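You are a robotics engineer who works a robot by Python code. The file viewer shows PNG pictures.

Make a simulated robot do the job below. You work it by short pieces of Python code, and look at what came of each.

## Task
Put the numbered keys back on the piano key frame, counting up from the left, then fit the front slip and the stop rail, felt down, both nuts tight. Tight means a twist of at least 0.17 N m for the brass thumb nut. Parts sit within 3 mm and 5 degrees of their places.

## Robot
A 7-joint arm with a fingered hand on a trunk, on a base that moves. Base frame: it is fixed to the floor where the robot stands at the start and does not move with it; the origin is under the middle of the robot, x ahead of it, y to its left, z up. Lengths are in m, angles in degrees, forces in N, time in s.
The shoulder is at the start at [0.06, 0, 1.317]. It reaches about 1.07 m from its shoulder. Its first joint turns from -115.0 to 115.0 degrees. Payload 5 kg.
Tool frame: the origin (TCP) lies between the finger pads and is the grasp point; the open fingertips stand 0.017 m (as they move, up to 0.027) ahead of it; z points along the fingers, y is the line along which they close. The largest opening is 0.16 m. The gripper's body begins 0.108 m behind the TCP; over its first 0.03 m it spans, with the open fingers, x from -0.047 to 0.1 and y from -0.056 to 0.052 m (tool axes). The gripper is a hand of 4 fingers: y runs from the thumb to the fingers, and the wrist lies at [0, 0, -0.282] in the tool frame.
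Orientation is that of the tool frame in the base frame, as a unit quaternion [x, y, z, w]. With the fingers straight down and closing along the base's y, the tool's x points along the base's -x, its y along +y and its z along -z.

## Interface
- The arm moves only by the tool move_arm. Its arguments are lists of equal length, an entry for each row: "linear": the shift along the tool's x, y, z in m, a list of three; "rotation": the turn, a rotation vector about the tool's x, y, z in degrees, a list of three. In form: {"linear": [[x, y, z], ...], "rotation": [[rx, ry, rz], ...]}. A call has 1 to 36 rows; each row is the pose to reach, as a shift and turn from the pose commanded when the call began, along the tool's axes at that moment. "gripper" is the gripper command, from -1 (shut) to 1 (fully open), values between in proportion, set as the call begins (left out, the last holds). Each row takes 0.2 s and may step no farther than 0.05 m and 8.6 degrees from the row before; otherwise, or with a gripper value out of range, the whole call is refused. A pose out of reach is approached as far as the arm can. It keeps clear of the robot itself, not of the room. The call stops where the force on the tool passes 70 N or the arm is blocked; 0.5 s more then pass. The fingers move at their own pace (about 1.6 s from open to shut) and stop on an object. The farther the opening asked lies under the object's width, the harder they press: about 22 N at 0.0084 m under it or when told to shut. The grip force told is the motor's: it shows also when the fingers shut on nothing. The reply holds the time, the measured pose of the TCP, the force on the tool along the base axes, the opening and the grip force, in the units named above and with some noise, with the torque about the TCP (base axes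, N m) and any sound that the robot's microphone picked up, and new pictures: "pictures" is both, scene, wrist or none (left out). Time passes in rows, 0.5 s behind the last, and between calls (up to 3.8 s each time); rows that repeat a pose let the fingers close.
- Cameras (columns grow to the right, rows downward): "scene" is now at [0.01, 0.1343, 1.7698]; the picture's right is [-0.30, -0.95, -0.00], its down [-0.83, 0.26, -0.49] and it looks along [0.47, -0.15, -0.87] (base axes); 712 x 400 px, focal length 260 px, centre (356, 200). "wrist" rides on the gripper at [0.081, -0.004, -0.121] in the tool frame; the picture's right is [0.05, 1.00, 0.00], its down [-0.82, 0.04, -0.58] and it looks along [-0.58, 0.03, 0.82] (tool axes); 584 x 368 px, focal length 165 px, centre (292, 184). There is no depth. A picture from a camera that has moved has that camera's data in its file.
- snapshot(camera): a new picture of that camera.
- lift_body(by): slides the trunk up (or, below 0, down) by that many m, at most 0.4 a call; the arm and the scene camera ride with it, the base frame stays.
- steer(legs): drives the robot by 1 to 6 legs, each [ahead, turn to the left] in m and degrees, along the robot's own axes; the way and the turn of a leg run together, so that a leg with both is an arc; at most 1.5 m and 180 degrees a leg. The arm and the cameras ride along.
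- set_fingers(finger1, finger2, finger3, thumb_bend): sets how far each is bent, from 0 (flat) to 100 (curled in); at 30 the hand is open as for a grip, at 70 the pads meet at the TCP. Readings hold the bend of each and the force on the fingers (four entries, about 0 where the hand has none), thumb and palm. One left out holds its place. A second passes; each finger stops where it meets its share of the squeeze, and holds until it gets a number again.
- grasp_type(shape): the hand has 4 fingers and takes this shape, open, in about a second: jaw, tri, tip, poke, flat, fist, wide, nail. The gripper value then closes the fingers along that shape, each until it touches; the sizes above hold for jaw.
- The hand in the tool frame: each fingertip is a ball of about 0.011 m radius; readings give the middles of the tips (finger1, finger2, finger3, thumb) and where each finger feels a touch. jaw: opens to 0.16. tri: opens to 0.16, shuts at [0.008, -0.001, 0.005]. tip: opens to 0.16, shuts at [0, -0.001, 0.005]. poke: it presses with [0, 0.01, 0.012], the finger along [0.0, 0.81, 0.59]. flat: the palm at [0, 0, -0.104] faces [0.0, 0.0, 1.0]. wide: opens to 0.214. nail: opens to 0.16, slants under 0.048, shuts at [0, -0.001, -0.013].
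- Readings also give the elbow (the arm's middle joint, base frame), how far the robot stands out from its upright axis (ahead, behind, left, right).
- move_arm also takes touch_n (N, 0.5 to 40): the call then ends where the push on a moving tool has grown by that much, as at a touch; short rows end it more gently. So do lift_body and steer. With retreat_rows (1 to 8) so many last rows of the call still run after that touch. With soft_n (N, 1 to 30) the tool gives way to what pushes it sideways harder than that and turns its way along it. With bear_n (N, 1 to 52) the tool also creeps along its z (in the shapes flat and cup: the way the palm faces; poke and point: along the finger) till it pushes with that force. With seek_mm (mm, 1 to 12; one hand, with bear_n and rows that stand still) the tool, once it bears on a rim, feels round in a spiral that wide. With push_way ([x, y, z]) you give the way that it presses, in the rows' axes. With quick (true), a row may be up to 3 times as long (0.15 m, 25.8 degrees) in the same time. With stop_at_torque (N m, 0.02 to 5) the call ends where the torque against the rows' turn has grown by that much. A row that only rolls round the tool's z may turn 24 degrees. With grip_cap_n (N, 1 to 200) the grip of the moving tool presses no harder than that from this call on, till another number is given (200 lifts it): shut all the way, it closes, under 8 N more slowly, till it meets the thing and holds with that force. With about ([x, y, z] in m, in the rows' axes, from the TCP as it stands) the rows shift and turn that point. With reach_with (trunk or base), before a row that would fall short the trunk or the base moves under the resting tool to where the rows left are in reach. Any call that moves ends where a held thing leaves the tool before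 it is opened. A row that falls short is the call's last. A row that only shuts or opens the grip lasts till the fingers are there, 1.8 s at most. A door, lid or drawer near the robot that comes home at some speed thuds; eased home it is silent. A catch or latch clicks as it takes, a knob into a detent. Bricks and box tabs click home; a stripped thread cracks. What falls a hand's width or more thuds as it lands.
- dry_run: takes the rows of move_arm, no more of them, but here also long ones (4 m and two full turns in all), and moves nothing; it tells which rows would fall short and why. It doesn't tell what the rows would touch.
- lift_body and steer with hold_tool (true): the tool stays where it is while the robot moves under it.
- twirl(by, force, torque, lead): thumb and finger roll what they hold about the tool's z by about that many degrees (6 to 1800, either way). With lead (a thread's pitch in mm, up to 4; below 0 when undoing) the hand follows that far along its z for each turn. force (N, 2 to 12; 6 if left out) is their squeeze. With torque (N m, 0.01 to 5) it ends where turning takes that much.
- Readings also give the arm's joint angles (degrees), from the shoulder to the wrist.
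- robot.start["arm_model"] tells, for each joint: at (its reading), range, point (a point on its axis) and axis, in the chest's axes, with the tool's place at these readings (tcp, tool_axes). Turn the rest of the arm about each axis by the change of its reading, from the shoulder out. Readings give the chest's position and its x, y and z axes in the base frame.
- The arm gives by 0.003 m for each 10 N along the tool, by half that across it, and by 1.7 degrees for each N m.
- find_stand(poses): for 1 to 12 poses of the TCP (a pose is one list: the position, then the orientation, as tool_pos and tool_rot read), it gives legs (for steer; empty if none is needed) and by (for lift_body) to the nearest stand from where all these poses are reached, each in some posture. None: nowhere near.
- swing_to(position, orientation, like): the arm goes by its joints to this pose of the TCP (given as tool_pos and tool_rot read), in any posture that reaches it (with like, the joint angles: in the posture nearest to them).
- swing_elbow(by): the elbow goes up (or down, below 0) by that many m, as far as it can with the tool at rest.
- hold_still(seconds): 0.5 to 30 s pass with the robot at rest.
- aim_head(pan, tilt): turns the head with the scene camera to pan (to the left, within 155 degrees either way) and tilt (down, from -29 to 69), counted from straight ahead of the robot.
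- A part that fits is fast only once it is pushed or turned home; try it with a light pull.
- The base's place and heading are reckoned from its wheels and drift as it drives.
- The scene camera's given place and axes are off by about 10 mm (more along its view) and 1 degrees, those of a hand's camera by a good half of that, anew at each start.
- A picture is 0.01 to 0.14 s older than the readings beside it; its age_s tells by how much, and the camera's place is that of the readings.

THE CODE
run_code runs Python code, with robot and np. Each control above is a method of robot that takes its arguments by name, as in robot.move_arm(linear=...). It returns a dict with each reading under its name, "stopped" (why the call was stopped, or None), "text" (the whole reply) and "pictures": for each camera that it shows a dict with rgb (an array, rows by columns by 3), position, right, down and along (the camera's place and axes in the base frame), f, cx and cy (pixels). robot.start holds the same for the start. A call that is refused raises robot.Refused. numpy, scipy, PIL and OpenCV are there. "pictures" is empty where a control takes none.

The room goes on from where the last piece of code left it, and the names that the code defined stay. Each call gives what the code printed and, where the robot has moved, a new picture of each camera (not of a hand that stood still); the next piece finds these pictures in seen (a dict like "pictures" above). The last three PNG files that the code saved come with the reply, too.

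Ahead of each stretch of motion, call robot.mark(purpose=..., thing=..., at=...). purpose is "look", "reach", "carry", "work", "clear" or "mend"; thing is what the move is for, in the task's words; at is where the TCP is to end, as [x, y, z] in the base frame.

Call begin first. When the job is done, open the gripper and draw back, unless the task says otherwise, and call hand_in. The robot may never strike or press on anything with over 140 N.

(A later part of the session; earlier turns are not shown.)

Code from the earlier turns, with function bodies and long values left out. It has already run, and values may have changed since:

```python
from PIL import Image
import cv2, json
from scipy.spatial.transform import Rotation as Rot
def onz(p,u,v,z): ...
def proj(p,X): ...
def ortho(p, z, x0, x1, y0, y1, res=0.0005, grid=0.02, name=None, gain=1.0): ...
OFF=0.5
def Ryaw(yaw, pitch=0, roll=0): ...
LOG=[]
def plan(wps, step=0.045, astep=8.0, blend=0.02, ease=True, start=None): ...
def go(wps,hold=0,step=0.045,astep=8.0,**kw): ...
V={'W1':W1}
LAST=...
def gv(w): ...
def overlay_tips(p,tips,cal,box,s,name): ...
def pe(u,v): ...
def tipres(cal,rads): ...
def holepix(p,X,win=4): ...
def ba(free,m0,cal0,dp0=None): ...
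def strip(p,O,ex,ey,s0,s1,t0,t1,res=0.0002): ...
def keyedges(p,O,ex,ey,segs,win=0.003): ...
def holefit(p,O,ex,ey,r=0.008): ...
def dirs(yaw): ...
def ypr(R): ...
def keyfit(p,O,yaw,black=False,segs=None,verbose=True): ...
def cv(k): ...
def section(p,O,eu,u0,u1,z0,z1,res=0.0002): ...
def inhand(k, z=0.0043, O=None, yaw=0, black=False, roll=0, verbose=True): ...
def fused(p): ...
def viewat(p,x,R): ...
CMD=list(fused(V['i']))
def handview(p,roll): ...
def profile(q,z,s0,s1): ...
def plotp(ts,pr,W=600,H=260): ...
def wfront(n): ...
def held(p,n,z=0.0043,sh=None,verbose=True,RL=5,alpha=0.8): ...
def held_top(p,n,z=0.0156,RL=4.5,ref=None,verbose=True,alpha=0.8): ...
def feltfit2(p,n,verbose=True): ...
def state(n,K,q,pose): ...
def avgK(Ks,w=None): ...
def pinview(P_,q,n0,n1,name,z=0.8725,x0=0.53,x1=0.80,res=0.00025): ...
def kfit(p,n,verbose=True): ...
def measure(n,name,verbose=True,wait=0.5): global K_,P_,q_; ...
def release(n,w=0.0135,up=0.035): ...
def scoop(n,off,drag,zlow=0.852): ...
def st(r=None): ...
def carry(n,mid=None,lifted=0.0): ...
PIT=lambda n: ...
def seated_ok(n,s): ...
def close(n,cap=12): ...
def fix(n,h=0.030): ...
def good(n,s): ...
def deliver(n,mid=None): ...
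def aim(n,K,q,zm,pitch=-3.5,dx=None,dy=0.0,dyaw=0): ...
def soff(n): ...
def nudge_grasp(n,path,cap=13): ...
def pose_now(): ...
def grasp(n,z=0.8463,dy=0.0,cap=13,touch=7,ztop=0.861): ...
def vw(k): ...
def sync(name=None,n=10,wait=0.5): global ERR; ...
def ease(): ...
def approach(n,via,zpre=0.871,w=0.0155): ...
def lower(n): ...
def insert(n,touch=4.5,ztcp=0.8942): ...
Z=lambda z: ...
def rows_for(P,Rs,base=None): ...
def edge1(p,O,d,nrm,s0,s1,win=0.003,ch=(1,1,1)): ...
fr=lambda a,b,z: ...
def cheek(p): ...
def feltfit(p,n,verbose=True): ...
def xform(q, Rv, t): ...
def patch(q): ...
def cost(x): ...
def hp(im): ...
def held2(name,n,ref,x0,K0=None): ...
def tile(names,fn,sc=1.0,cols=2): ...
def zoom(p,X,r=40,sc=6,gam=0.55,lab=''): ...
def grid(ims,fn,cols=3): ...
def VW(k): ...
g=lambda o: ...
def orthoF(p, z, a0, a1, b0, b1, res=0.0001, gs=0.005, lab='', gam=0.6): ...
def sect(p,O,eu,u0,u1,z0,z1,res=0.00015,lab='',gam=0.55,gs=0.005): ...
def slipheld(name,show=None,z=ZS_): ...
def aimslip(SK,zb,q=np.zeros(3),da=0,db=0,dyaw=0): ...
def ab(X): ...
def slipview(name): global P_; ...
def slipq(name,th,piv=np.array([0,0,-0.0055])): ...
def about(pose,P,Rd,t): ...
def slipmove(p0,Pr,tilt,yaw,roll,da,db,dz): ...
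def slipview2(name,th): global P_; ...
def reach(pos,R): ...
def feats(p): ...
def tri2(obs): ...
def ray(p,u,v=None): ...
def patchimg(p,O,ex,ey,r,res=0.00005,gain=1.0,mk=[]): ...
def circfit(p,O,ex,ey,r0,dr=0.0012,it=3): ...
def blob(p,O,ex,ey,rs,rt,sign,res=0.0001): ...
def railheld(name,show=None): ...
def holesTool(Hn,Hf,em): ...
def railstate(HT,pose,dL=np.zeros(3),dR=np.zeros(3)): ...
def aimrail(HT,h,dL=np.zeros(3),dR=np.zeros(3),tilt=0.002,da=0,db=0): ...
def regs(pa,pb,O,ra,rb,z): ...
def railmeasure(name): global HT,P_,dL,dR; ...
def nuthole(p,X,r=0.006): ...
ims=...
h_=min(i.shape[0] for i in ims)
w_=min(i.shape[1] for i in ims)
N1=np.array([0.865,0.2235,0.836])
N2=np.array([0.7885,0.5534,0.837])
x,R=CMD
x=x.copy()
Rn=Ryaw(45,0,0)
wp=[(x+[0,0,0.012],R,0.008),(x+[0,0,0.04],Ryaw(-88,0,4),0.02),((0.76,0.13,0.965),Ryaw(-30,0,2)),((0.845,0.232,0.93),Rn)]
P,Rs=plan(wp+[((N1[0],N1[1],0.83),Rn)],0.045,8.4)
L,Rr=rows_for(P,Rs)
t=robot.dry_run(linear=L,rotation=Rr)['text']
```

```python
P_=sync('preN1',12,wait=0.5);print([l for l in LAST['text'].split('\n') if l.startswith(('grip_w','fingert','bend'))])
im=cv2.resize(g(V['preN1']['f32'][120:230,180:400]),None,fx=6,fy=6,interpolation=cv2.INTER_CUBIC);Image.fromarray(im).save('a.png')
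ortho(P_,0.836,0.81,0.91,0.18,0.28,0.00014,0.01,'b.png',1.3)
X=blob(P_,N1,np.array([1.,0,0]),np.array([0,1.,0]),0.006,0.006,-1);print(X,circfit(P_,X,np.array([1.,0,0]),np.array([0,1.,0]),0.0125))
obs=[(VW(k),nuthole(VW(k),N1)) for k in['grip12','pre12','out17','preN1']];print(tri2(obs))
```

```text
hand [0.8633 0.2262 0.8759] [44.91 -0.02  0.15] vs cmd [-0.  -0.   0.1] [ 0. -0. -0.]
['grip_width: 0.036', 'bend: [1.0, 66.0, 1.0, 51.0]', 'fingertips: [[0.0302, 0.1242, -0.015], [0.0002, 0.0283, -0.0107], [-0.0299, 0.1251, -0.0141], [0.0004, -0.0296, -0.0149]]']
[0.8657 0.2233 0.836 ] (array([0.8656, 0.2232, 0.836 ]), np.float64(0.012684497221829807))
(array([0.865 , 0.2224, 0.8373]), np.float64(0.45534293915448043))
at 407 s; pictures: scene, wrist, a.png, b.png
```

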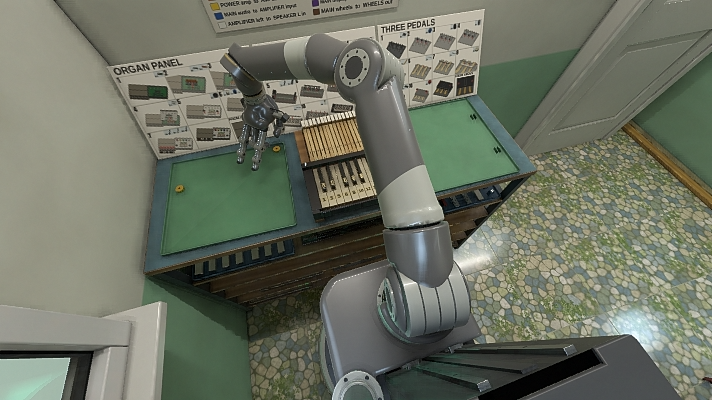

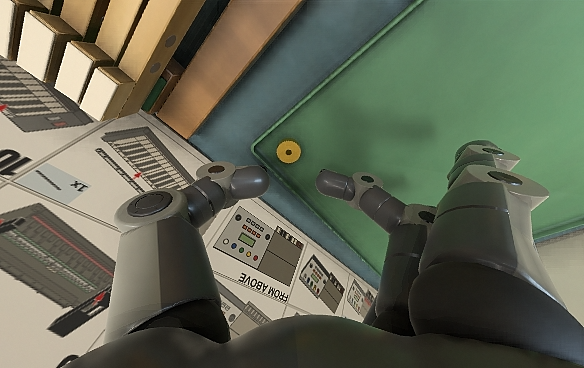

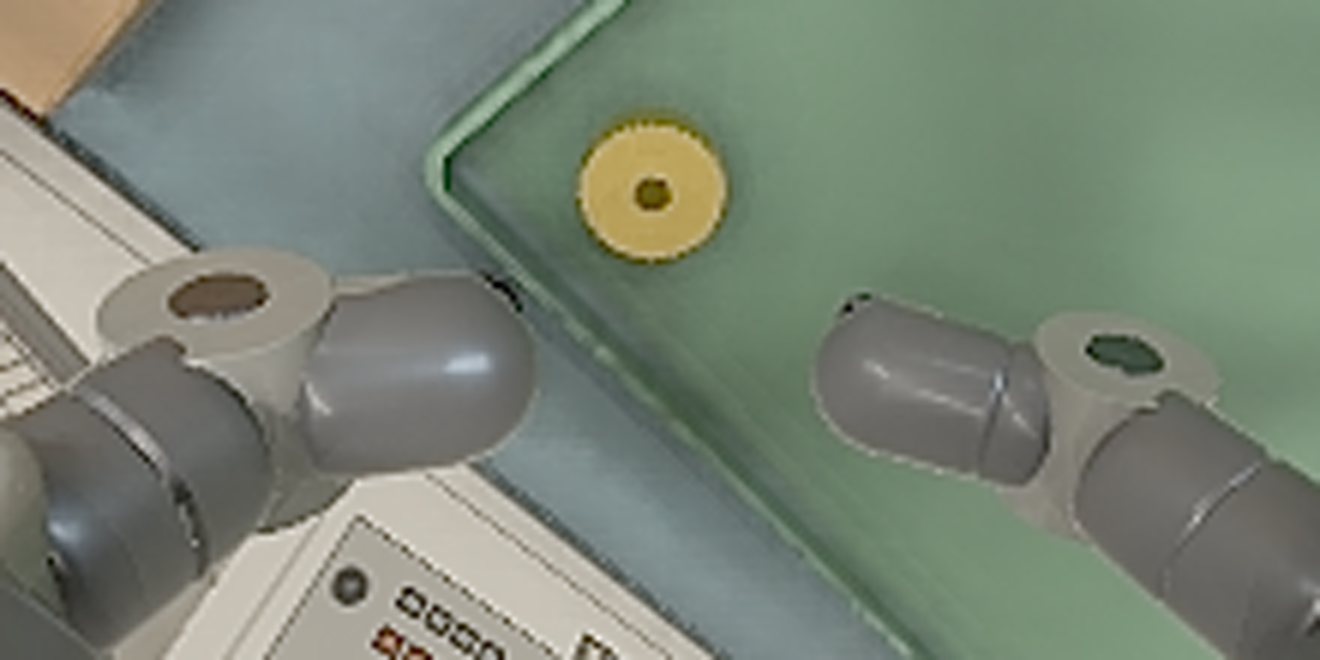

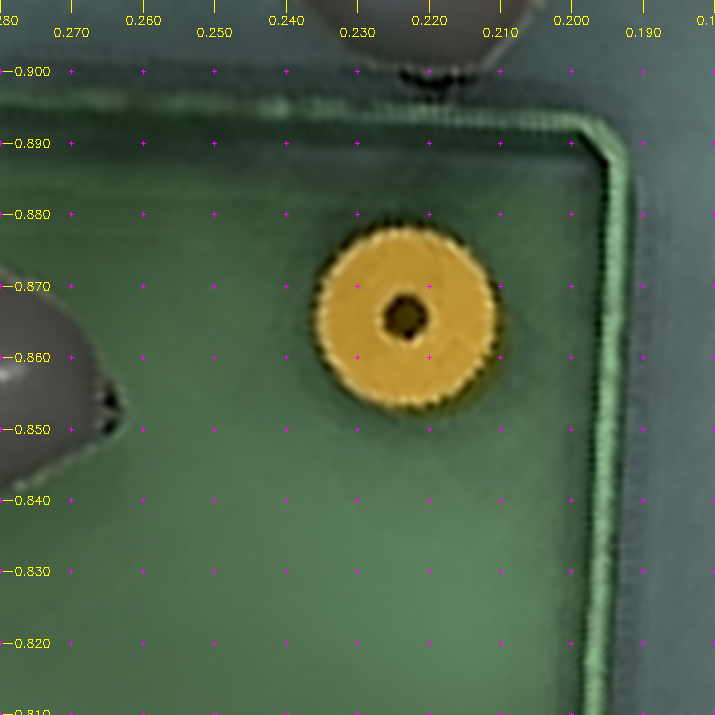

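```python
q=viewat(V['preN1'],np.zeros(3),Rot.identity())  # tool frame
print(q['position'])
def onx(q,u,v,x0):
    d=ray(q,u,v);return q['position']+d*(x0-q['position'][0])/d[0]
im=cv2.resize(g(V['preN1']['f32'][155:205,235:345]),None,fx=13,fy=13,interpolation=cv2.INTER_CUBIC).copy()
for c,r_ in[((0.0002,0.0283,-0.0107),0.011),((0.0004,-0.0296,-0.0149),0.011)]:
    c=np.array(c);d=c-q['position'];d/=np.linalg.norm(d);e1=np.cross(d,[0,1,0]);e1/=np.linalg.norm(e1);e2=np.cross(d,e1)
    for a in np.radians(np.arange(0,360,10)):
        uv=proj(q,c+r_*(np.cos(a)*e1+np.sin(a)*e2));cv2.circle(im,(int((uv[0]-OFF+0.5-235)*13),int((uv[1]-OFF+0.5-155)*13)),2,(255,0,255),-1)
Image.fromarray(im).save('a.png')
for nm,(u,v) in dict(th1=(180+488/6,120+277/6),th2=(180+520/6,120+303/6),f1=(180+868/6,120+296/6),f2=(180+846/6,120+308/6)).items():
    print(nm,[np.round(onx(q,u-0.5+OFF,v-0.5+OFF,x0)*1000,1) for x0 in(0,0.003,0.005)])
```

```text
[ 0.0723 -0.0059 -0.1188]
th1 [array([  0. , -27.7,   9.2]), array([  3. , -26.8,   3.9]), array([  5. , -26.2,   0.3])]
th2 [array([  0. , -22.2,   2.2]), array([  3. , -21.6,  -2.8]), array([  5. , -21.1,  -6.2])]
f1 [array([ 0. , 28.6,  8.9]), array([ 3. , 27.2,  3.6]), array([ 5. , 26.2,  0.1])]
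f2 [array([ 0. , 24.7,  5.1]), array([ 3. , 23.5, -0.1]), array([ 5. , 22.6, -3.5])]
at 407 s; pictures: a.png
```

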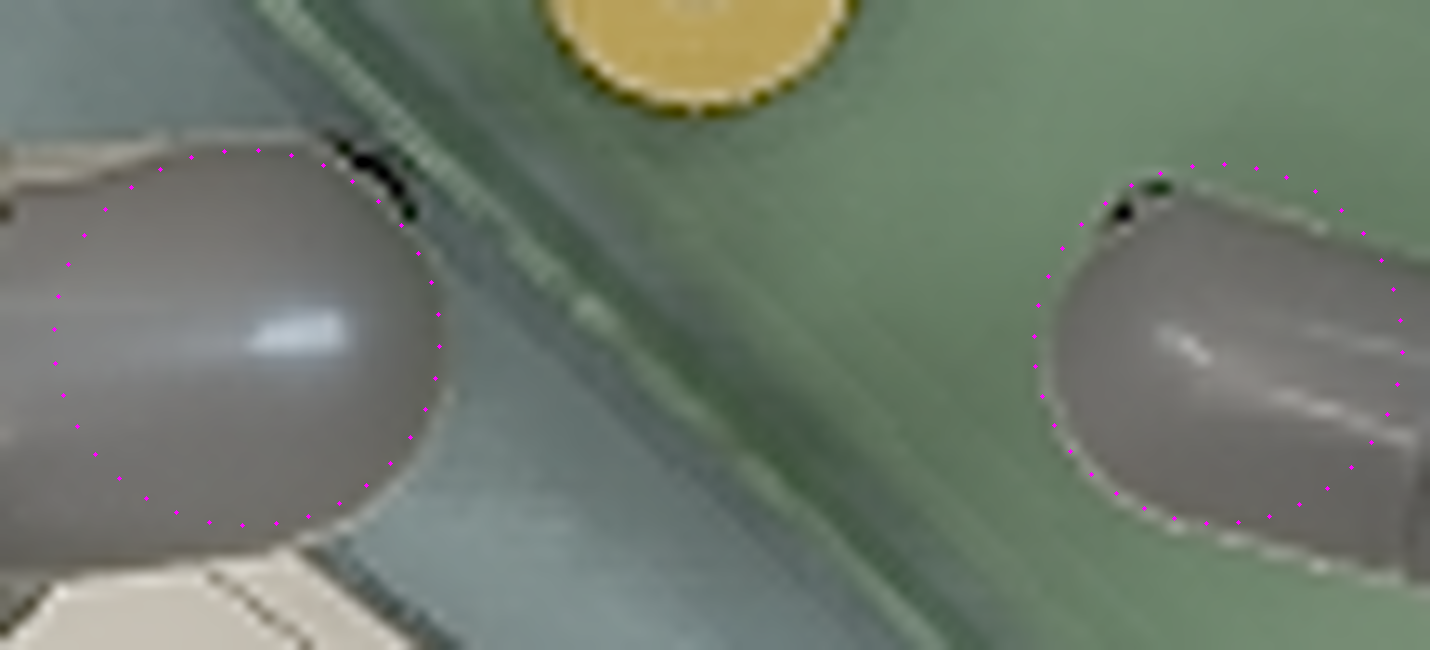

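```python
N1=np.array([0.8652,0.2227,0.8372]);exn,eyn=dirs(45)
G=N1+eyn*0.0145;G[2]=0.868
go([((G[0],G[1],0.873),Rn,0.006),(G,Rn,0.003)],gripper=gv(0.058),hold=2);st()
P_=sync('preH1',12,wait=0.5);print([l for l in LAST['text'].split('\n') if l.startswith(('grip_w','fingert','bend'))])
im=cv2.resize(g(V['preH1']['f32'][110:230,170:400]),None,fx=6,fy=6,interpolation=cv2.INTER_CUBIC);Image.fromarray(im).save('a.png')
X=blob(P_,N1,np.array([1.,0,0]),np.array([0,1.,0]),0.006,0.006,-1);print(X)
```

```text
t 408.3 [0.8556 0.2318 0.8678] [45.3 -0.1 -0.1] F [-0.9, 0.3, -1.0] w 0.057 ff [0.0, 0.0, 0.1, 0.0, 0.1, 0.0]  mean force: [0.17, -0.16, -0.21]
hand [0.8562 0.2318 0.8685] [45.27 -0.08 -0.19] vs cmd [ 1.2 -1.2  0.5] [ 0.27 -0.08 -0.19]
['grip_width: 0.057', 'bend: [1.0, 58.0, 1.0, 42.0]', 'fingertips: [[0.0302, 0.1242, -0.015], [-0.0006, 0.0392, -0.0046], [-0.0299, 0.1251, -0.0141], [-0.0003, -0.0416, -0.0061]]']
[0.8654 0.2227 0.8372]
at 409 s; pictures: scene, wrist, a.png
```

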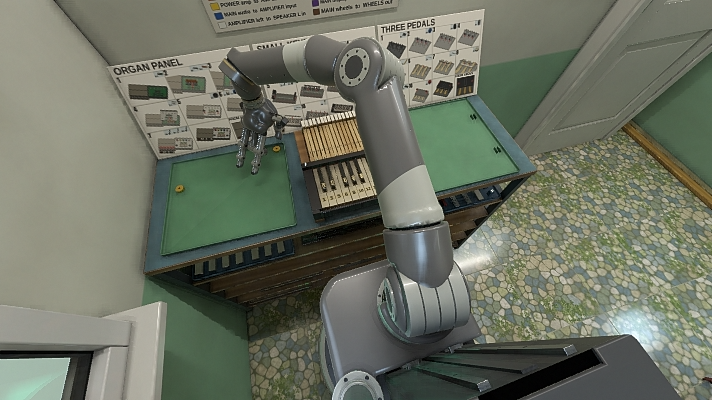

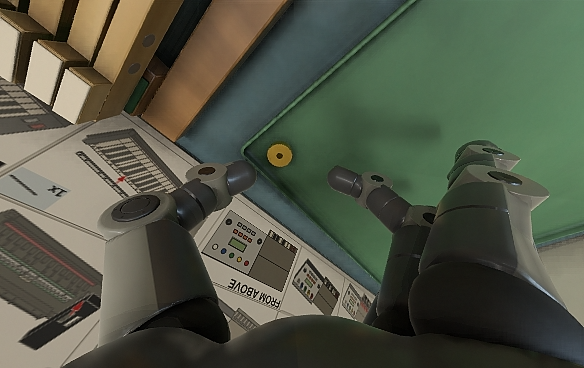

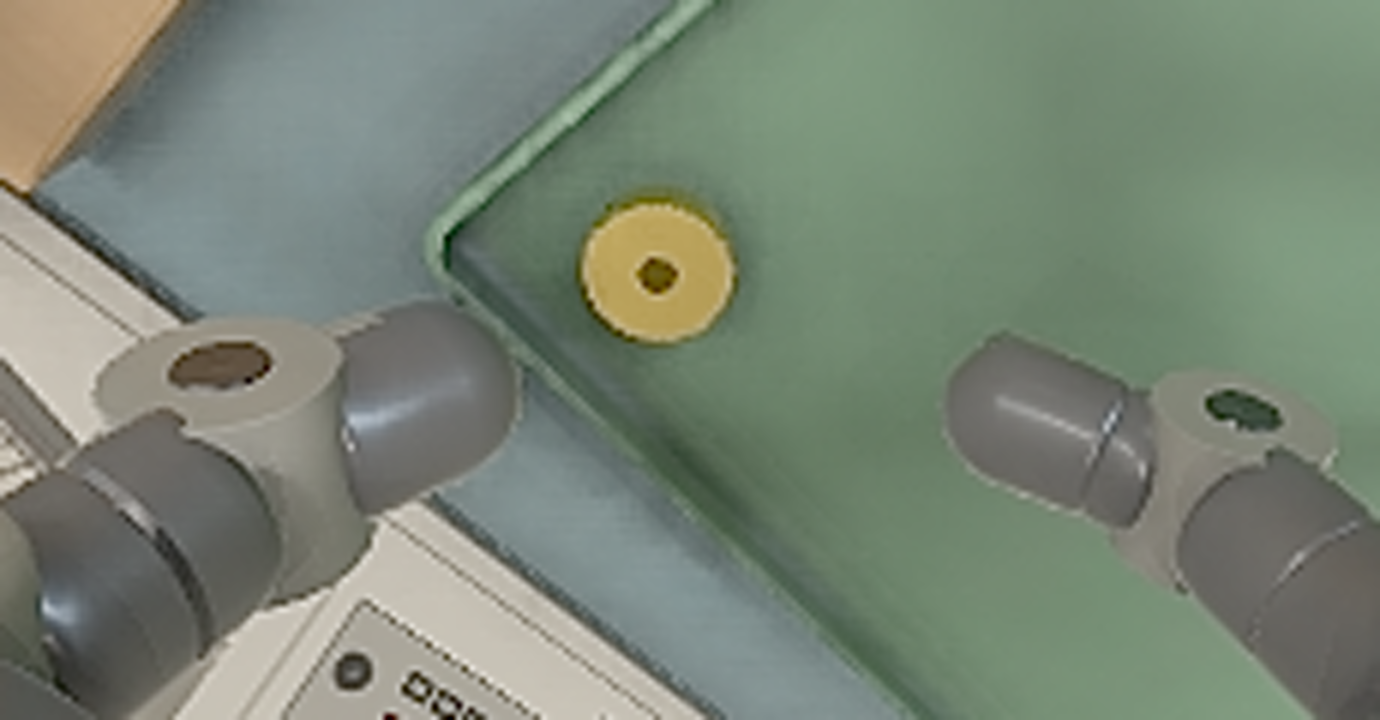

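```python
ease()
N1=np.array([0.8654,0.2227,0.8372]);G=(N1+eyn*0.0172)*[1,1,0]
robot.mark(purpose='work',thing='brass thumb nut',at=[float(G[0]+eyn[0]*0.054),float(G[1]+eyn[1]*0.054),0.836])
path=[(0,0.85,0.006),(0,0.8392,0.004),(0.003,0.838,0.003),(0.008,0.8362,0.004),(0.054,0.836,0.005)]
go([(G+eyn*a+Z(z),Rn,stp) for a,z,stp in path],touch_n=7);st()
P_=sync('scN1',12);X=blob(P_,N1+eyn*0.051,np.array([1.,0,0]),np.array([0,1.,0]),0.008,0.008,-1);print(X,(X-CMD[0])@exn,(X-CMD[0])@eyn)
ortho(P_,0.8372,0.78,0.91,0.18,0.31,0.00018,0.01,'b.png',1.3)
```

```text
t 412.9 [0.8152 0.273  0.834 ] [44.9 -0.1 -0.1] F [-0.3, -0.1, 0.3] w 0.057 ff [0.0, 0.0, 0.1, 0.1, 0.3, 0.0]  
hand [0.8156 0.2721 0.8346] [44.88 -0.11 -0.15] vs cmd [ 0.5 -0.9 -1.4] [-0.12 -0.11 -0.15]
[0.8303 0.2609 0.8372] 0.002442032117749485 -0.01832419729632422
at 413 s; pictures: scene, wrist, b.png
```

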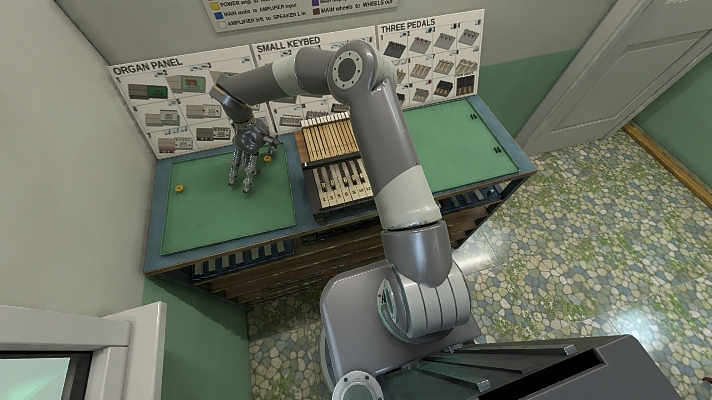

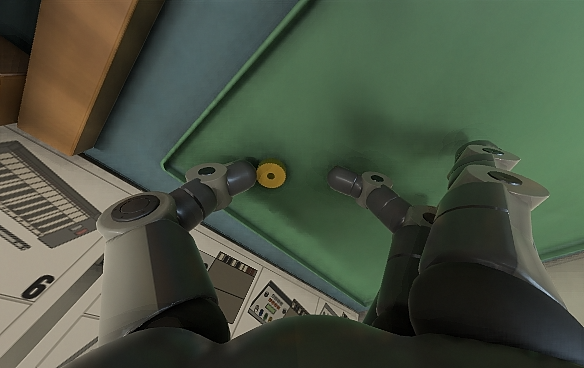

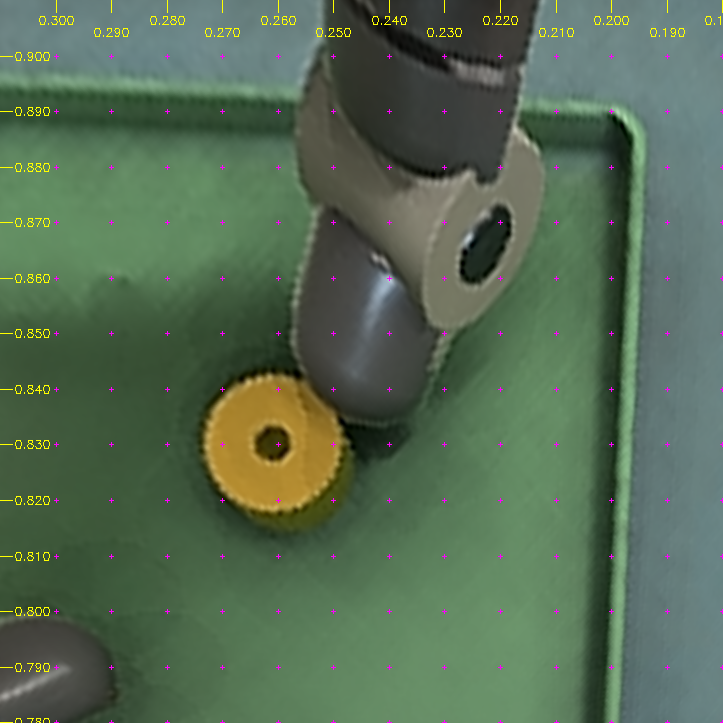

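```python
N1=X.copy();G=(N1+eyn*0.0006)*[1,1,0]
robot.mark(purpose='reach',thing='brass thumb nut',at=[float(G[0]),float(G[1]),0.826])
ease()
go([(G+Z(0.836),Rn,0.007)])
go([(G+Z(0.835),Rn),(G+Z(0.831),Rn,0.001)],gripper=gv(0.035),hold=1);st()
P_=sync('lowN1',8,wait=0.5);X=blob(P_,N1,np.array([1.,0,0]),np.array([0,1.,0]),0.008,0.008,-1);print(X,(X-CMD[0])@exn,(X-CMD[0])@eyn,LAST['fingertips'])
```

```text
t 416.0 [0.8313 0.2594 0.8299] [44.9 -0.1 -0.1] F [0.1, -0.2, -0.5] w 0.0341 ff [0.0, 0.0, 0.1, 0.0, 0.0, 0.0]  
hand [0.8311 0.2594 0.8302] [44.81 -0.05 -0.17] vs cmd [ 1.2 -1.9 -0.8] [-0.19 -0.05 -0.17]
[0.8306 0.2596 0.8372] -0.0002396042138827262 0.0005019486290958591 [[0.0295, 0.1167, -0.0078], [-0.0001, 0.0285, -0.0115], [-0.0299, 0.1249, -0.0146], [-0.0002, -0.0295, -0.0137]]
at 416 s; pictures: scene, wrist
```

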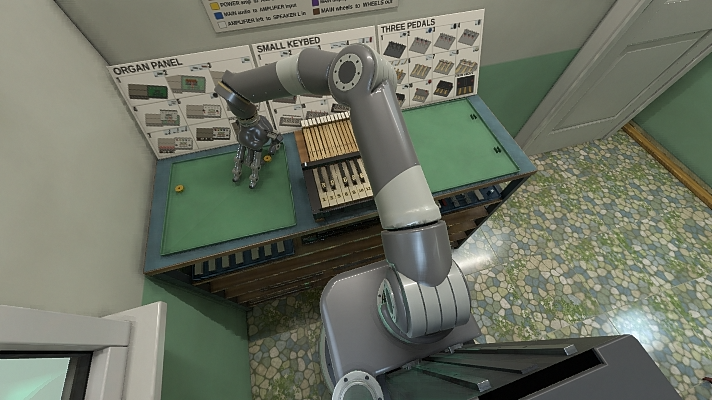

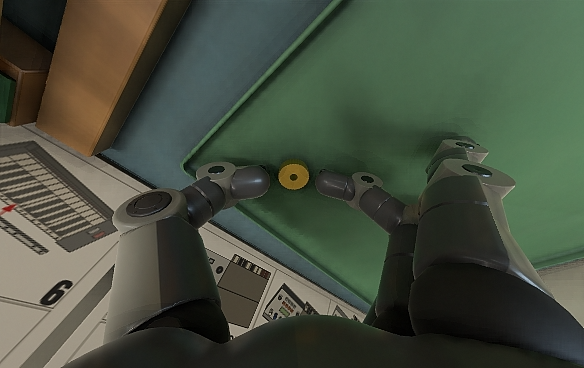

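```python
print(LAST['text']);r=robot.hold_still(seconds=0.5);print(r['text'])
```

```text
time_s: 416.5
tool_pos: [0.8313, 0.2594, 0.83]
tool_rot: [-0.382, 0.924, -0.001, 0.001]
contact_force: [0.8, -0.9, -0.4]
mean force: [-0.23, 0.07, 0.26]
wrist_torque: [-0.01, -0.02, -0.03]
grip_width: 0.0349
gripper_force: 0.0
shape: nail
bend: [7.0, 66.0, 2.0, 51.0]
finger forces: [0.0, 0.0, 0.1, 0.1, 0.0, 0.0]
fingertips: [[0.0295, 0.1167, -0.0078], [-0.0001, 0.0285, -0.0115], [-0.0299, 0.1249, -0.0146], [-0.0002, -0.0295, -0.0137]]
joint angles: [5.2, 62.2, 50.2, 75.5, -70.4, 75.9, -105.7]
elbow: [0.5767, -0.0027, 1.2569]
trunk travel left (down, up): [-0.71, 0.28]
robot x, y, heading: [0.1583, 0.0002, -0.2]
stands out: [0.749, 0.302, 0.389, 0.345]
chest position: [0.1573, -0.0005, 1.1003]
chest axes: [[1.0, -0.001, -0.0001], [0.001, 1.0, -0.0001], [0.0001, 0.0001, 1.0]]
head pan, tilt: [-17.5, 60.6]
time_s: 417.0
tool_pos: [0.8313, 0.2594, 0.83]
tool_rot: [-0.382, 0.924, -0.001, 0.001]
contact_force: [0.4, 0.8, -0.2]
mean force: [0.26, -0.02, -0.4]
wrist_torque: [0.0, -0.01, 0.01]
grip_width: 0.035
gripper_force: 0.1
shape: nail
bend: [4.0, 66.0, 2.0, 51.0]
finger forces: [0.0, 0.0, 0.0, 0.1, 0.0, 0.0]
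fingertips: [[0.0297, 0.1212, -0.0113], [-0.0001, 0.0285, -0.0115], [-0.0299, 0.1249, -0.0146], [-0.0002, -0.031, -0.0135]]
joint angles: [5.2, 62.2, 50.2, 75.5, -70.4, 75.9, -105.7]
elbow: [0.5767, -0.0027, 1.2569]
trunk travel left (down, up): [-0.71, 0.28]
robot x, y, heading: [0.1583, 0.0002, -0.2]
stands out: [0.749, 0.302, 0.389, 0.345]
chest position: [0.1573, -0.0005, 1.1003]
chest axes: [[1.0, -0.001, -0.0001], [0.001, 1.0, -0.0001], [0.0001, 0.0001, 1.0]]
head pan, tilt: [-17.5, 60.6]
at 417 s; pictures: scene, wrist
```

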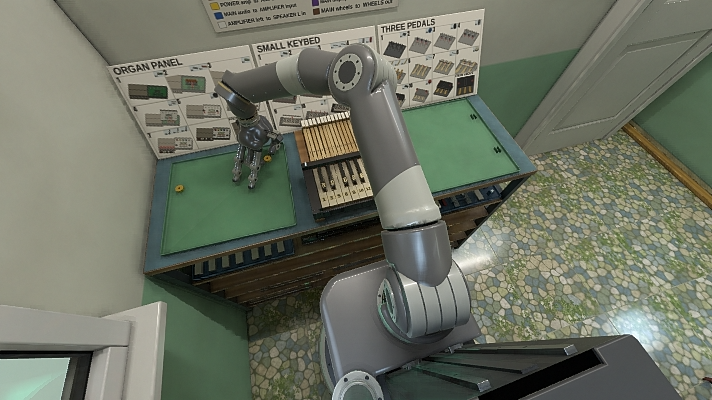

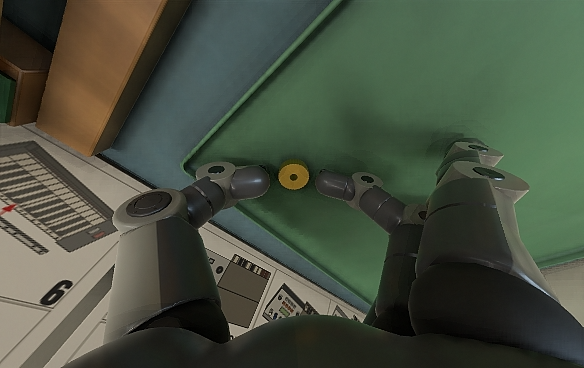

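```python
def fing(): print([l for l in LAST['text'].split('\n') if l.startswith(('mean','grip_w','fingert','touch','sound','stopped'))])
go([tuple(CMD)],hold=2,bear_n=3);st();fing()
if LAST['tool_pos'][2]<0.829:
    go([tuple(CMD)],hold=5,bear_n=3,gripper=-1,grip_cap_n=5);st();fing()
    P_=sync('gripN1',10,wait=0)
    Image.fromarray(cv2.resize(g(V['gripN1']['f32'][150:210,230:360]),None,fx=10,fy=10,interpolation=cv2.INTER_CUBIC)).save('a.png')
```

```text
t 417.9 [0.83   0.2604 0.8269] [44.9 -0.1 -0.1] F [-0.3, -0.1, -1.1] w 0.0351 ff [0.0, 0.0, 0.0, 0.0, 0.0, 0.0]  mean force: [0.07, -0.37, 0.0]
['mean force: [0.07, -0.37, 0.0]', 'grip_width: 0.0351', 'fingertips: [[0.0307, 0.1212, -0.0122], [-0.0001, 0.0285, -0.0115], [-0.0299, 0.1249, -0.0146], [-0.0002, -0.031, -0.0135]]']
t 420.6 [0.8283 0.2614 0.8295] [45.2 -0.2  0.9] F [-1.2, 1.7, 5.9] w 0.0163 ff [1.2, 3.7, 2.9, 0.0, 4.3, 0.0]  mean force: [-1.3, 2.09, 5.26] touch: [[0.0297, 0.109, 0.0066], [-0.0021, 0.009, -0.0062], [-0.0296, 0.107, 0.0069], [0.0016, -0.0143, -0.005]]
['mean force: [-1.3, 2.09, 5.26]', 'grip_width: 0.0163', 'fingertips: [[0.0291, 0.1085, -0.0019], [0.0, 0.0157, -0.0119], [-0.0298, 0.1078, -0.0012], [0.0009, -0.0225, -0.0141]]', 'touch: [[0.0297, 0.109, 0.0066], [-0.0021, 0.009, -0.0062], [-0.0296, 0.107, 0.0069], [0.0016, -0.0143, -0.005]]']
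hand [0.8287 0.2609 0.8297] [45.2  -0.21  0.89] vs cmd [ 0.4 -0.5  0.2] [0.03 0.04 0.  ]
at 421 s; pictures: scene, wrist, a.png
```

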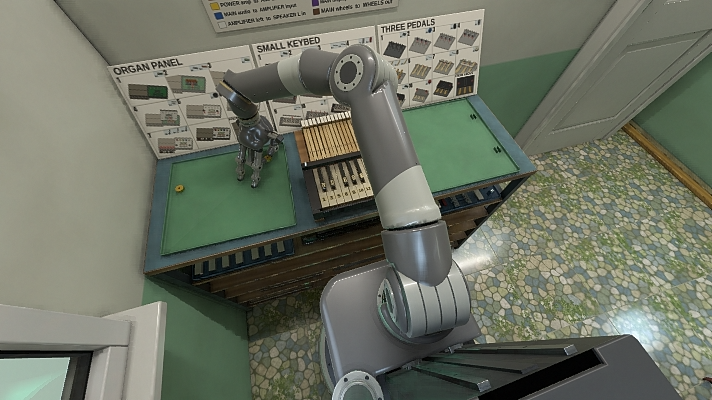

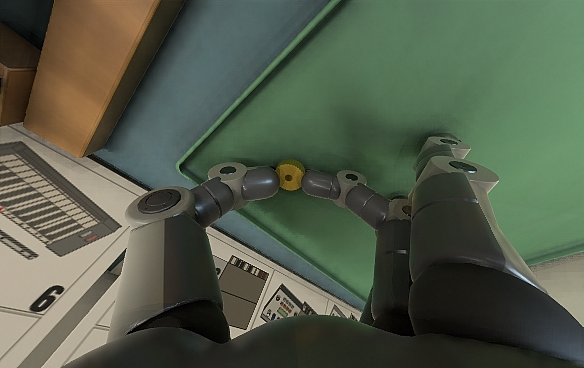

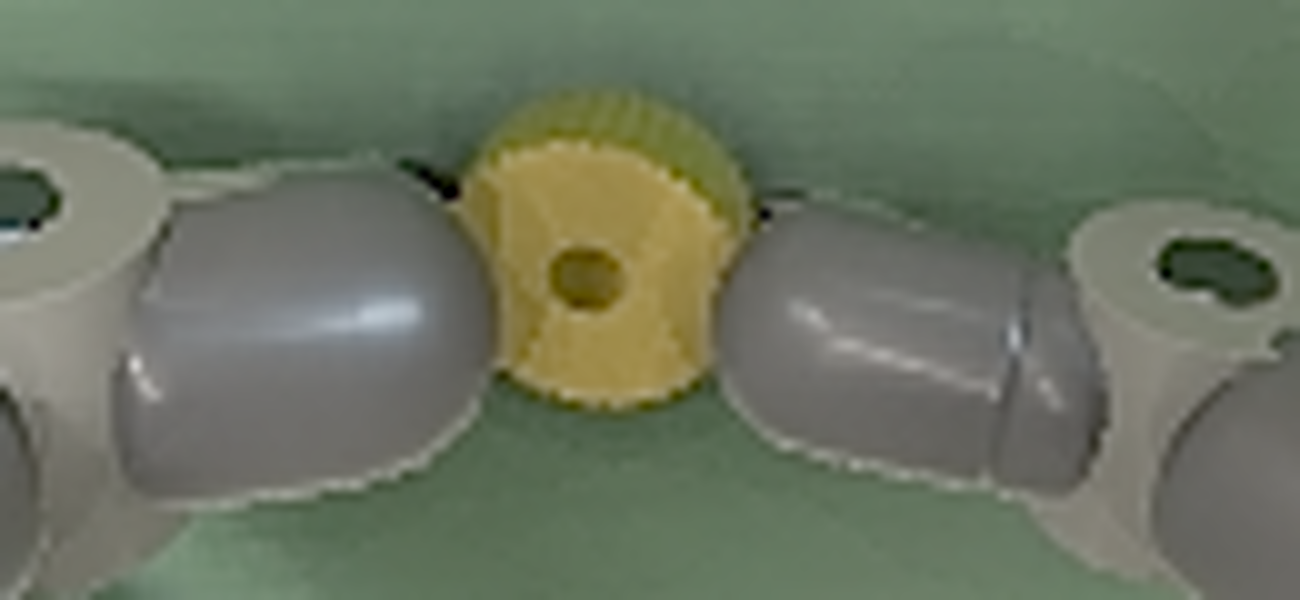

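```python
print(LAST['text']);r=robot.hold_still(seconds=1.0);print(r['text'])
for l in LOG[-12:]: print(l['time_s'],l['shape'],l['bend'],l['grip_width'],l['fingertips'][0],l['fingertips'][2])
```

```text
time_s: 420.6
tool_pos: [0.8283, 0.2614, 0.8295]
tool_rot: [-0.384, 0.923, 0.008, -0.001]
contact_force: [-1.2, 1.7, 5.9]
mean force: [-1.3, 2.09, 5.26]
wrist_torque: [0.35, 0.3, 0.06]
grip_width: 0.0163
gripper_force: 4.6
shape: nail
bend: [13.0, 72.0, 17.0, 55.0]
finger forces: [1.2, 3.7, 2.9, 0.0, 4.3, 0.0]
fingertips: [[0.0291, 0.1085, -0.0019], [0.0, 0.0157, -0.0119], [-0.0298, 0.1078, -0.0012], [0.0009, -0.0225, -0.0141]]
touch: [[0.0297, 0.109, 0.0066], [-0.0021, 0.009, -0.0062], [-0.0296, 0.107, 0.0069], [0.0016, -0.0143, -0.005]]
joint angles: [5.5, 62.6, 50.6, 75.2, -69.7, 76.0, -106.9]
elbow: [0.5743, -0.0025, 1.2548]
joints allow a turn about the tool's z of: [360.0, -60.0]
trunk travel left (down, up): [-0.71, 0.28]
robot x, y, heading: [0.1583, 0.0002, -0.2]
stands out: [0.746, 0.302, 0.376, 0.345]
chest position: [0.1568, -0.0005, 1.1003]
chest axes: [[1.0, -0.001, 0.0004], [0.001, 1.0, -0.0001], [-0.0004, 0.0001, 1.0]]
head pan, tilt: [-17.5, 60.6]
time_s: 421.6
tool_pos: [0.8284, 0.2616, 0.8296]
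tool_rot: [-0.385, 0.923, 0.008, -0.001]
contact_force: [-0.8, 1.2, 5.8]
mean force: [-1.55, 1.59, 5.45]
wrist_torque: [0.37, 0.29, 0.03]
grip_width: 0.016
gripper_force: 4.8
shape: nail
bend: [13.0, 72.0, 17.0, 55.0]
finger forces: [1.3, 3.4, 3.1, 0.0, 3.8, 0.0]
fingertips: [[0.0291, 0.1085, -0.0019], [0.0, 0.0157, -0.0119], [-0.0298, 0.1078, -0.0012], [0.0009, -0.0225, -0.0141]]
touch: [[0.0303, 0.1091, 0.0074], [-0.0021, 0.0088, -0.0063], [-0.0295, 0.106, 0.007], [0.002, -0.0137, -0.0047]]
joint angles: [5.5, 62.6, 50.6, 75.1, -69.7, 76.0, -107.0]
elbow: [0.5743, -0.0025, 1.2548]
trunk travel left (down, up): [-0.71, 0.28]
robot x, y, heading: [0.1583, 0.0002, -0.2]
stands out: [0.746, 0.302, 0.376, 0.345]
chest position: [0.1569, -0.0006, 1.1003]
chest axes: [[1.0, -0.001, 0.0003], [0.001, 1.0, 0.0], [-0.0003, 0.0, 1.0]]
head pan, tilt: [-17.5, 60.6]
405.8 nail [2.0, 65.0, 1.0, 42.0] 0.0488 [0.0294, 0.1238, -0.0149] [-0.0298, 0.1253, -0.0144]
406.3 nail [1.0, 66.0, 3.0, 50.0] 0.0418 [0.0302, 0.1242, -0.015] [-0.0303, 0.1229, -0.014]
407.0 nail [1.0, 66.0, 1.0, 51.0] 0.036 [0.0302, 0.1242, -0.015] [-0.0299, 0.1251, -0.0141]
408.3 nail [1.0, 58.0, 1.0, 42.0] 0.057 [0.0302, 0.1242, -0.015] [-0.0299, 0.1251, -0.0141]
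408.8 nail [1.0, 58.0, 1.0, 42.0] 0.057 [0.0302, 0.1242, -0.015] [-0.0299, 0.1251, -0.0141]
412.9 nail [1.0, 58.0, 1.0, 42.0] 0.057 [0.0302, 0.1242, -0.015] [-0.0299, 0.1251, -0.0141]
413.4 nail [1.0, 58.0, 1.0, 42.0] 0.057 [0.0302, 0.1242, -0.015] [-0.0299, 0.1251, -0.0141]
414.4 nail [1.0, 58.0, 1.0, 42.0] 0.057 [0.0302, 0.1242, -0.015] [-0.0299, 0.1251, -0.0141]
416.0 nail [5.0, 68.0, 3.0, 51.0] 0.0341 [0.0306, 0.1201, -0.0095] [-0.0298, 0.1227, -0.0126]
416.5 nail [7.0, 66.0, 2.0, 51.0] 0.0349 [0.0295, 0.1167, -0.0078] [-0.0299, 0.1249, -0.0146]
417.9 nail [3.0, 66.0, 2.0, 51.0] 0.0351 [0.0307, 0.1212, -0.0122] [-0.0299, 0.1249, -0.0146]
420.6 nail [13.0, 72.0, 17.0, 55.0] 0.0163 [0.0291, 0.1085, -0.0019] [-0.0298, 0.1078, -0.0012]
at 422 s; pictures: scene, wrist
```

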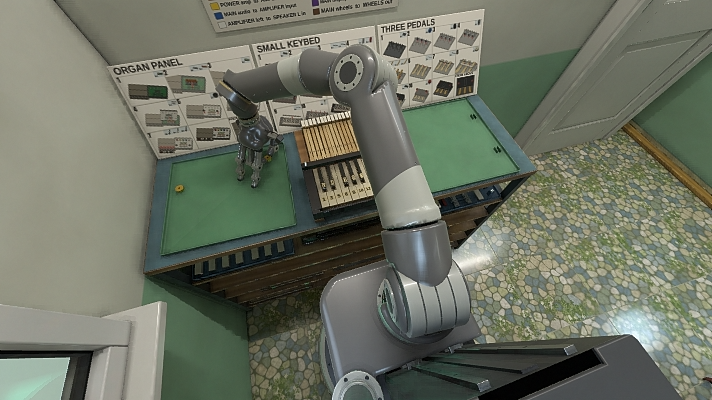

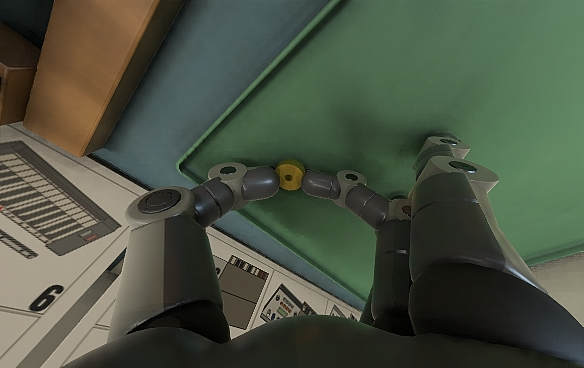

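```python
robot.mark(purpose='mend',thing='brass thumb nut',at=[0.83,0.26,0.824])
X=blob(P_,N1+[0,0,0],np.array([1.,0,0]),np.array([0,1.,0]),0.005,0.005,-1);print(X)
G=(X+eyn*0.0008)*[1,1,0]
go([(CMD[0],CMD[1]),(G+Z(0.8295),Rn,0.001)],gripper=gv(0.034),hold=3);st();print(LAST['bend'])
go([(G+Z(0.8215),Rn,0.0012)],touch_n=4);st();fing();print(LAST['bend'])
P_=sync('lowN1',10,wait=0.5);fing();X=blob(P_,X,np.array([1.,0,0]),np.array([0,1.,0]),0.006,0.006,-1);print(X,(X-CMD[0])@exn,(X-CMD[0])@eyn,LAST['bend'])
```

```text
[0.8317 0.2583 0.8372]
t 424.2 [0.8324 0.2587 0.8285] [44.8  0.3 -0.6] F [-0.2, 0.2, -0.7] w 0.034 ff [0.1, 0.0, 0.1, 0.0, 0.0, 0.1]  mean force: [-0.06, -0.07, 0.14]
[8.0, 67.0, 1.0, 51.0]
t 426.3 [0.8323 0.2589 0.8225] [44.8  0.2 -0.4] F [1.2, 0.3, 1.8] w 0.0341 ff [0.1, 2.0, 0.0, 0.0, 0.0, 0.0] STOP stopped in row 7: the force on the tool changed by as much a touch: [-, [-0.0025, 0.0208, -0.002], -, -]
['grip_width: 0.0341', 'fingertips: [[0.0297, 0.1218, -0.0137], [0.0005, 0.0271, -0.0125], [-0.0303, 0.1254, -0.0148], [0.0, -0.0301, -0.0137]]', 'touch: [-, [-0.0025, 0.0208, -0.002], -, -]', "stopped in row 7: the force on the tool changed by as much as was asked; the commanded pose now lies on the row's line, as far along as the tool got"]
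[2.0, 67.0, 1.0, 51.0]
hand [0.8329 0.2583 0.8224] [44.79  0.2  -0.56] vs cmd [ 0.6 -0.6 -0.1] [-0.03  0.02 -0.13]
['mean force: [0.09, -0.43, 2.34]', 'grip_width: 0.0341', 'fingertips: [[0.0297, 0.1218, -0.0137], [0.0005, 0.0271, -0.0125], [-0.0303, 0.1254, -0.0148], [0.0, -0.0301, -0.0137]]', 'touch: [-, [-0.0023, 0.0214, -0.001], -, -]']
[0.8307 0.258  0.8372] -0.0017623596137844538 0.001365749319319728 [2.0, 67.0, 1.0, 51.0]
at 427 s; pictures: scene, wrist
```

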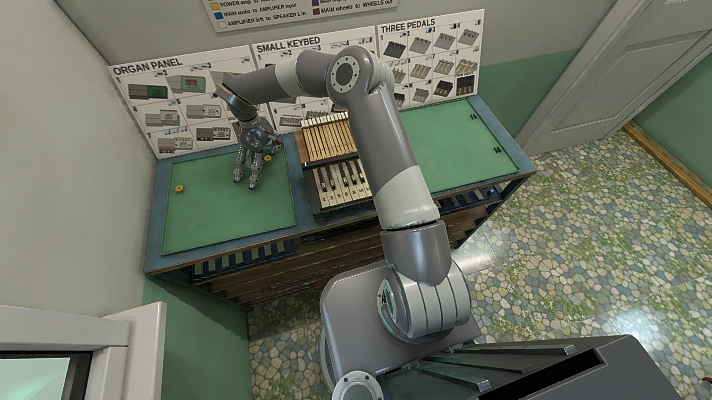

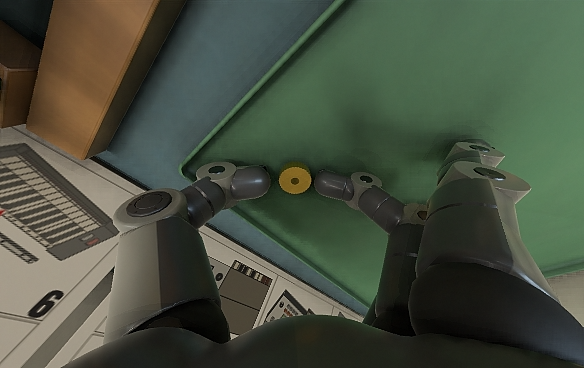

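```python
x,R=CMD;T=x+exn*-0.0013+eyn*0.0022+Z(0.0003)
robot.mark(purpose='reach',thing='brass thumb nut',at=[float(v) for v in T])
go([(T,Rn)],hold=4,gripper=gv(0.018),grip_cap_n=6);st();fing();print(LAST['bend'])
P_=sync('gripN1',10,wait=0.5);st();fing();print(LAST['bend'])
Image.fromarray(cv2.resize(g(V['gripN1']['f32'][150:210,230:360]),None,fx=10,fy=10,interpolation=cv2.INTER_CUBIC)).save('a.png')
```

```text
t 428.3 [0.8275 0.2617 0.8248] [44.9 -0.2  0.4] F [-2.3, 1.7, 6.8] w 0.0183 ff [5.2, 3.8, 1.2, 0.0, 3.8, 0.0]  mean force: [-0.52, 0.33, 1.18] touch: [[0.0294, 0.1153, 0.0021], [-0.0007, 0.0093, -0.0119], [-0.0302, 0.116, 0.0012], [0.0003, -0.0137, -0.0145]]
['mean force: [-0.52, 0.33, 1.18]', 'grip_width: 0.0183', 'fingertips: [[0.0304, 0.1149, -0.006], [-0.0006, 0.0177, -0.0116], [-0.0299, 0.1162, -0.0073], [0.0008, -0.0237, -0.014]]', 'touch: [[0.0294, 0.1153, 0.0021], [-0.0007, 0.0093, -0.0119], [-0.0302, 0.116, 0.0012], [0.0003, -0.0137, -0.0145]]']
[9.0, 72.0, 9.0, 54.0]
hand [0.8288 0.2604 0.8244] [45.05  0.11  1.13] vs cmd [-1.7  1.5  1.7] [0.05 0.11 1.13]
t 428.8 [0.8286 0.2614 0.8241] [45.   0.3  1.1] F [0.1, 1.6, 4.9] w 0.0176 ff [2.7, 2.4, 1.9, 0.0, 2.4, 0.0]  mean force: [-1.28, 3.04, 5.47] touch: [[0.0297, 0.115, 0.0036], [0.0002, 0.0084, -0.0117], [-0.0302, 0.1137, 0.003], [0.0, -0.0125, -0.0145]]
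['mean force: [-1.28, 3.04, 5.47]', 'grip_width: 0.0176', 'fingertips: [[0.0304, 0.1149, -0.006], [-0.0006, 0.0177, -0.0116], [-0.0308, 0.1142, -0.007], [0.0008, -0.0237, -0.014]]', 'touch: [[0.0297, 0.115, 0.0036], [0.0002, 0.0084, -0.0117], [-0.0302, 0.1137, 0.003], [0.0, -0.0125, -0.0145]]']
[9.0, 71.0, 11.0, 55.0]
at 429 s; pictures: scene, wrist, a.png
```

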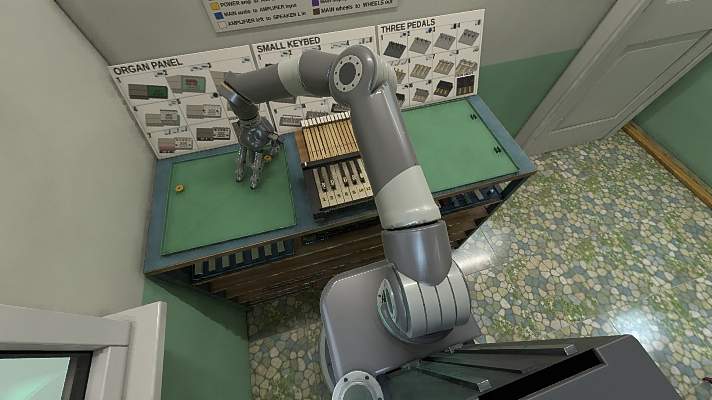

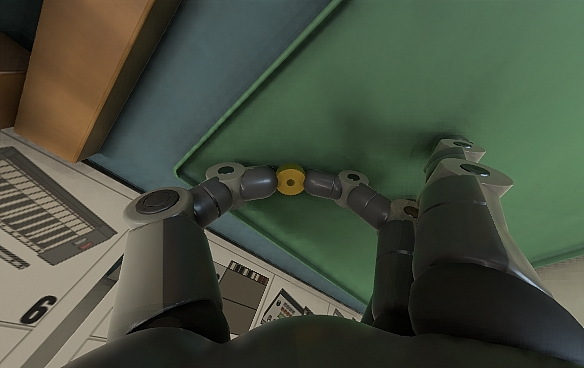

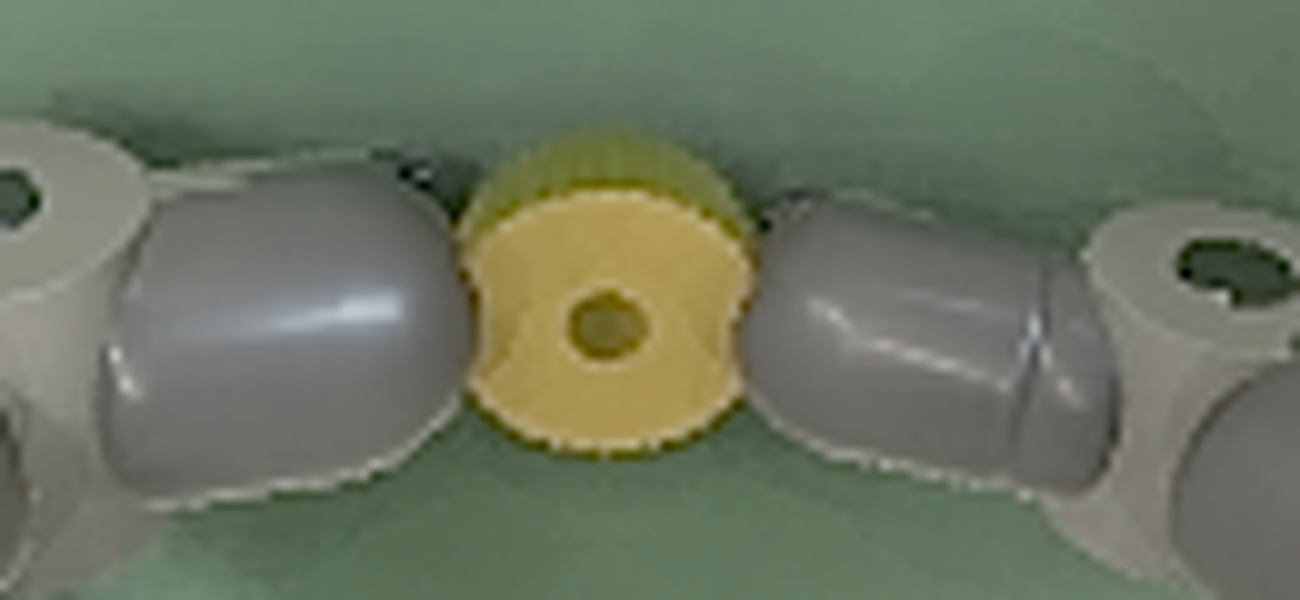

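```python
x,R=CMD;x=x.copy()
robot.mark(purpose='carry',thing='brass thumb nut',at=[0.712,0.135,0.905])
go([(x,R),(x,R),(x+Z(0.004),R,0.004),(x+Z(0.03),Rn,0.007)],gripper=gv(0.011),grip_cap_n=6);st();fing();print(LAST['bend'])
P_=sync('liftN1',10,wait=0.5);st();fing();print(LAST['bend'])
Image.fromarray(cv2.resize(g(V['liftN1']['f32'][150:210,230:360]),None,fx=10,fy=10,interpolation=cv2.INTER_CUBIC)).save('a.png')
```

```text
t 430.2 [0.8283 0.2593 0.8519] [44.9  0.2 -1.3] F [-0.3, -0.7, -0.1] w 0.0167 ff [0.0, 5.8, 0.0, 0.0, 5.8, 0.0]  touch: [-, [-0.0001, 0.0096, -0.0112], -, [0.0002, -0.0129, -0.014]]
['grip_width: 0.0167', 'fingertips: [[0.0301, 0.1017, 0.0017], [-0.0006, 0.0177, -0.0116], [-0.0298, 0.0963, 0.0044], [-0.0001, -0.0232, -0.0138]]', 'touch: [-, [-0.0001, 0.0096, -0.0112], -, [0.0002, -0.0129, -0.014]]']
[21.0, 72.0, 26.0, 55.0]
hand [0.8289 0.2591 0.8514] [44.91  0.2  -1.23] vs cmd [ 0.  -1.4 -3. ] [-0.09  0.2  -1.23]
t 430.7 [0.8283 0.2592 0.8518] [44.9  0.2 -1.3] F [0.5, 0.2, 0.5] w 0.0167 ff [0.1, 5.8, 0.0, 0.0, 5.7, 0.0]  mean force: [-0.28, 0.43, -0.19] touch: [-, [0.0005, 0.0098, -0.0122], -, [0.0, -0.0133, -0.0143]]
['mean force: [-0.28, 0.43, -0.19]', 'grip_width: 0.0167', 'fingertips: [[0.0296, 0.0954, 0.0042], [-0.0006, 0.0177, -0.0116], [-0.0297, 0.0955, 0.0053], [-0.0001, -0.0232, -0.0138]]', 'touch: [-, [0.0005, 0.0098, -0.0122], -, [0.0, -0.0133, -0.0143]]']
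[27.0, 72.0, 27.0, 55.0]
at 431 s; pictures: scene, wrist, a.png
```

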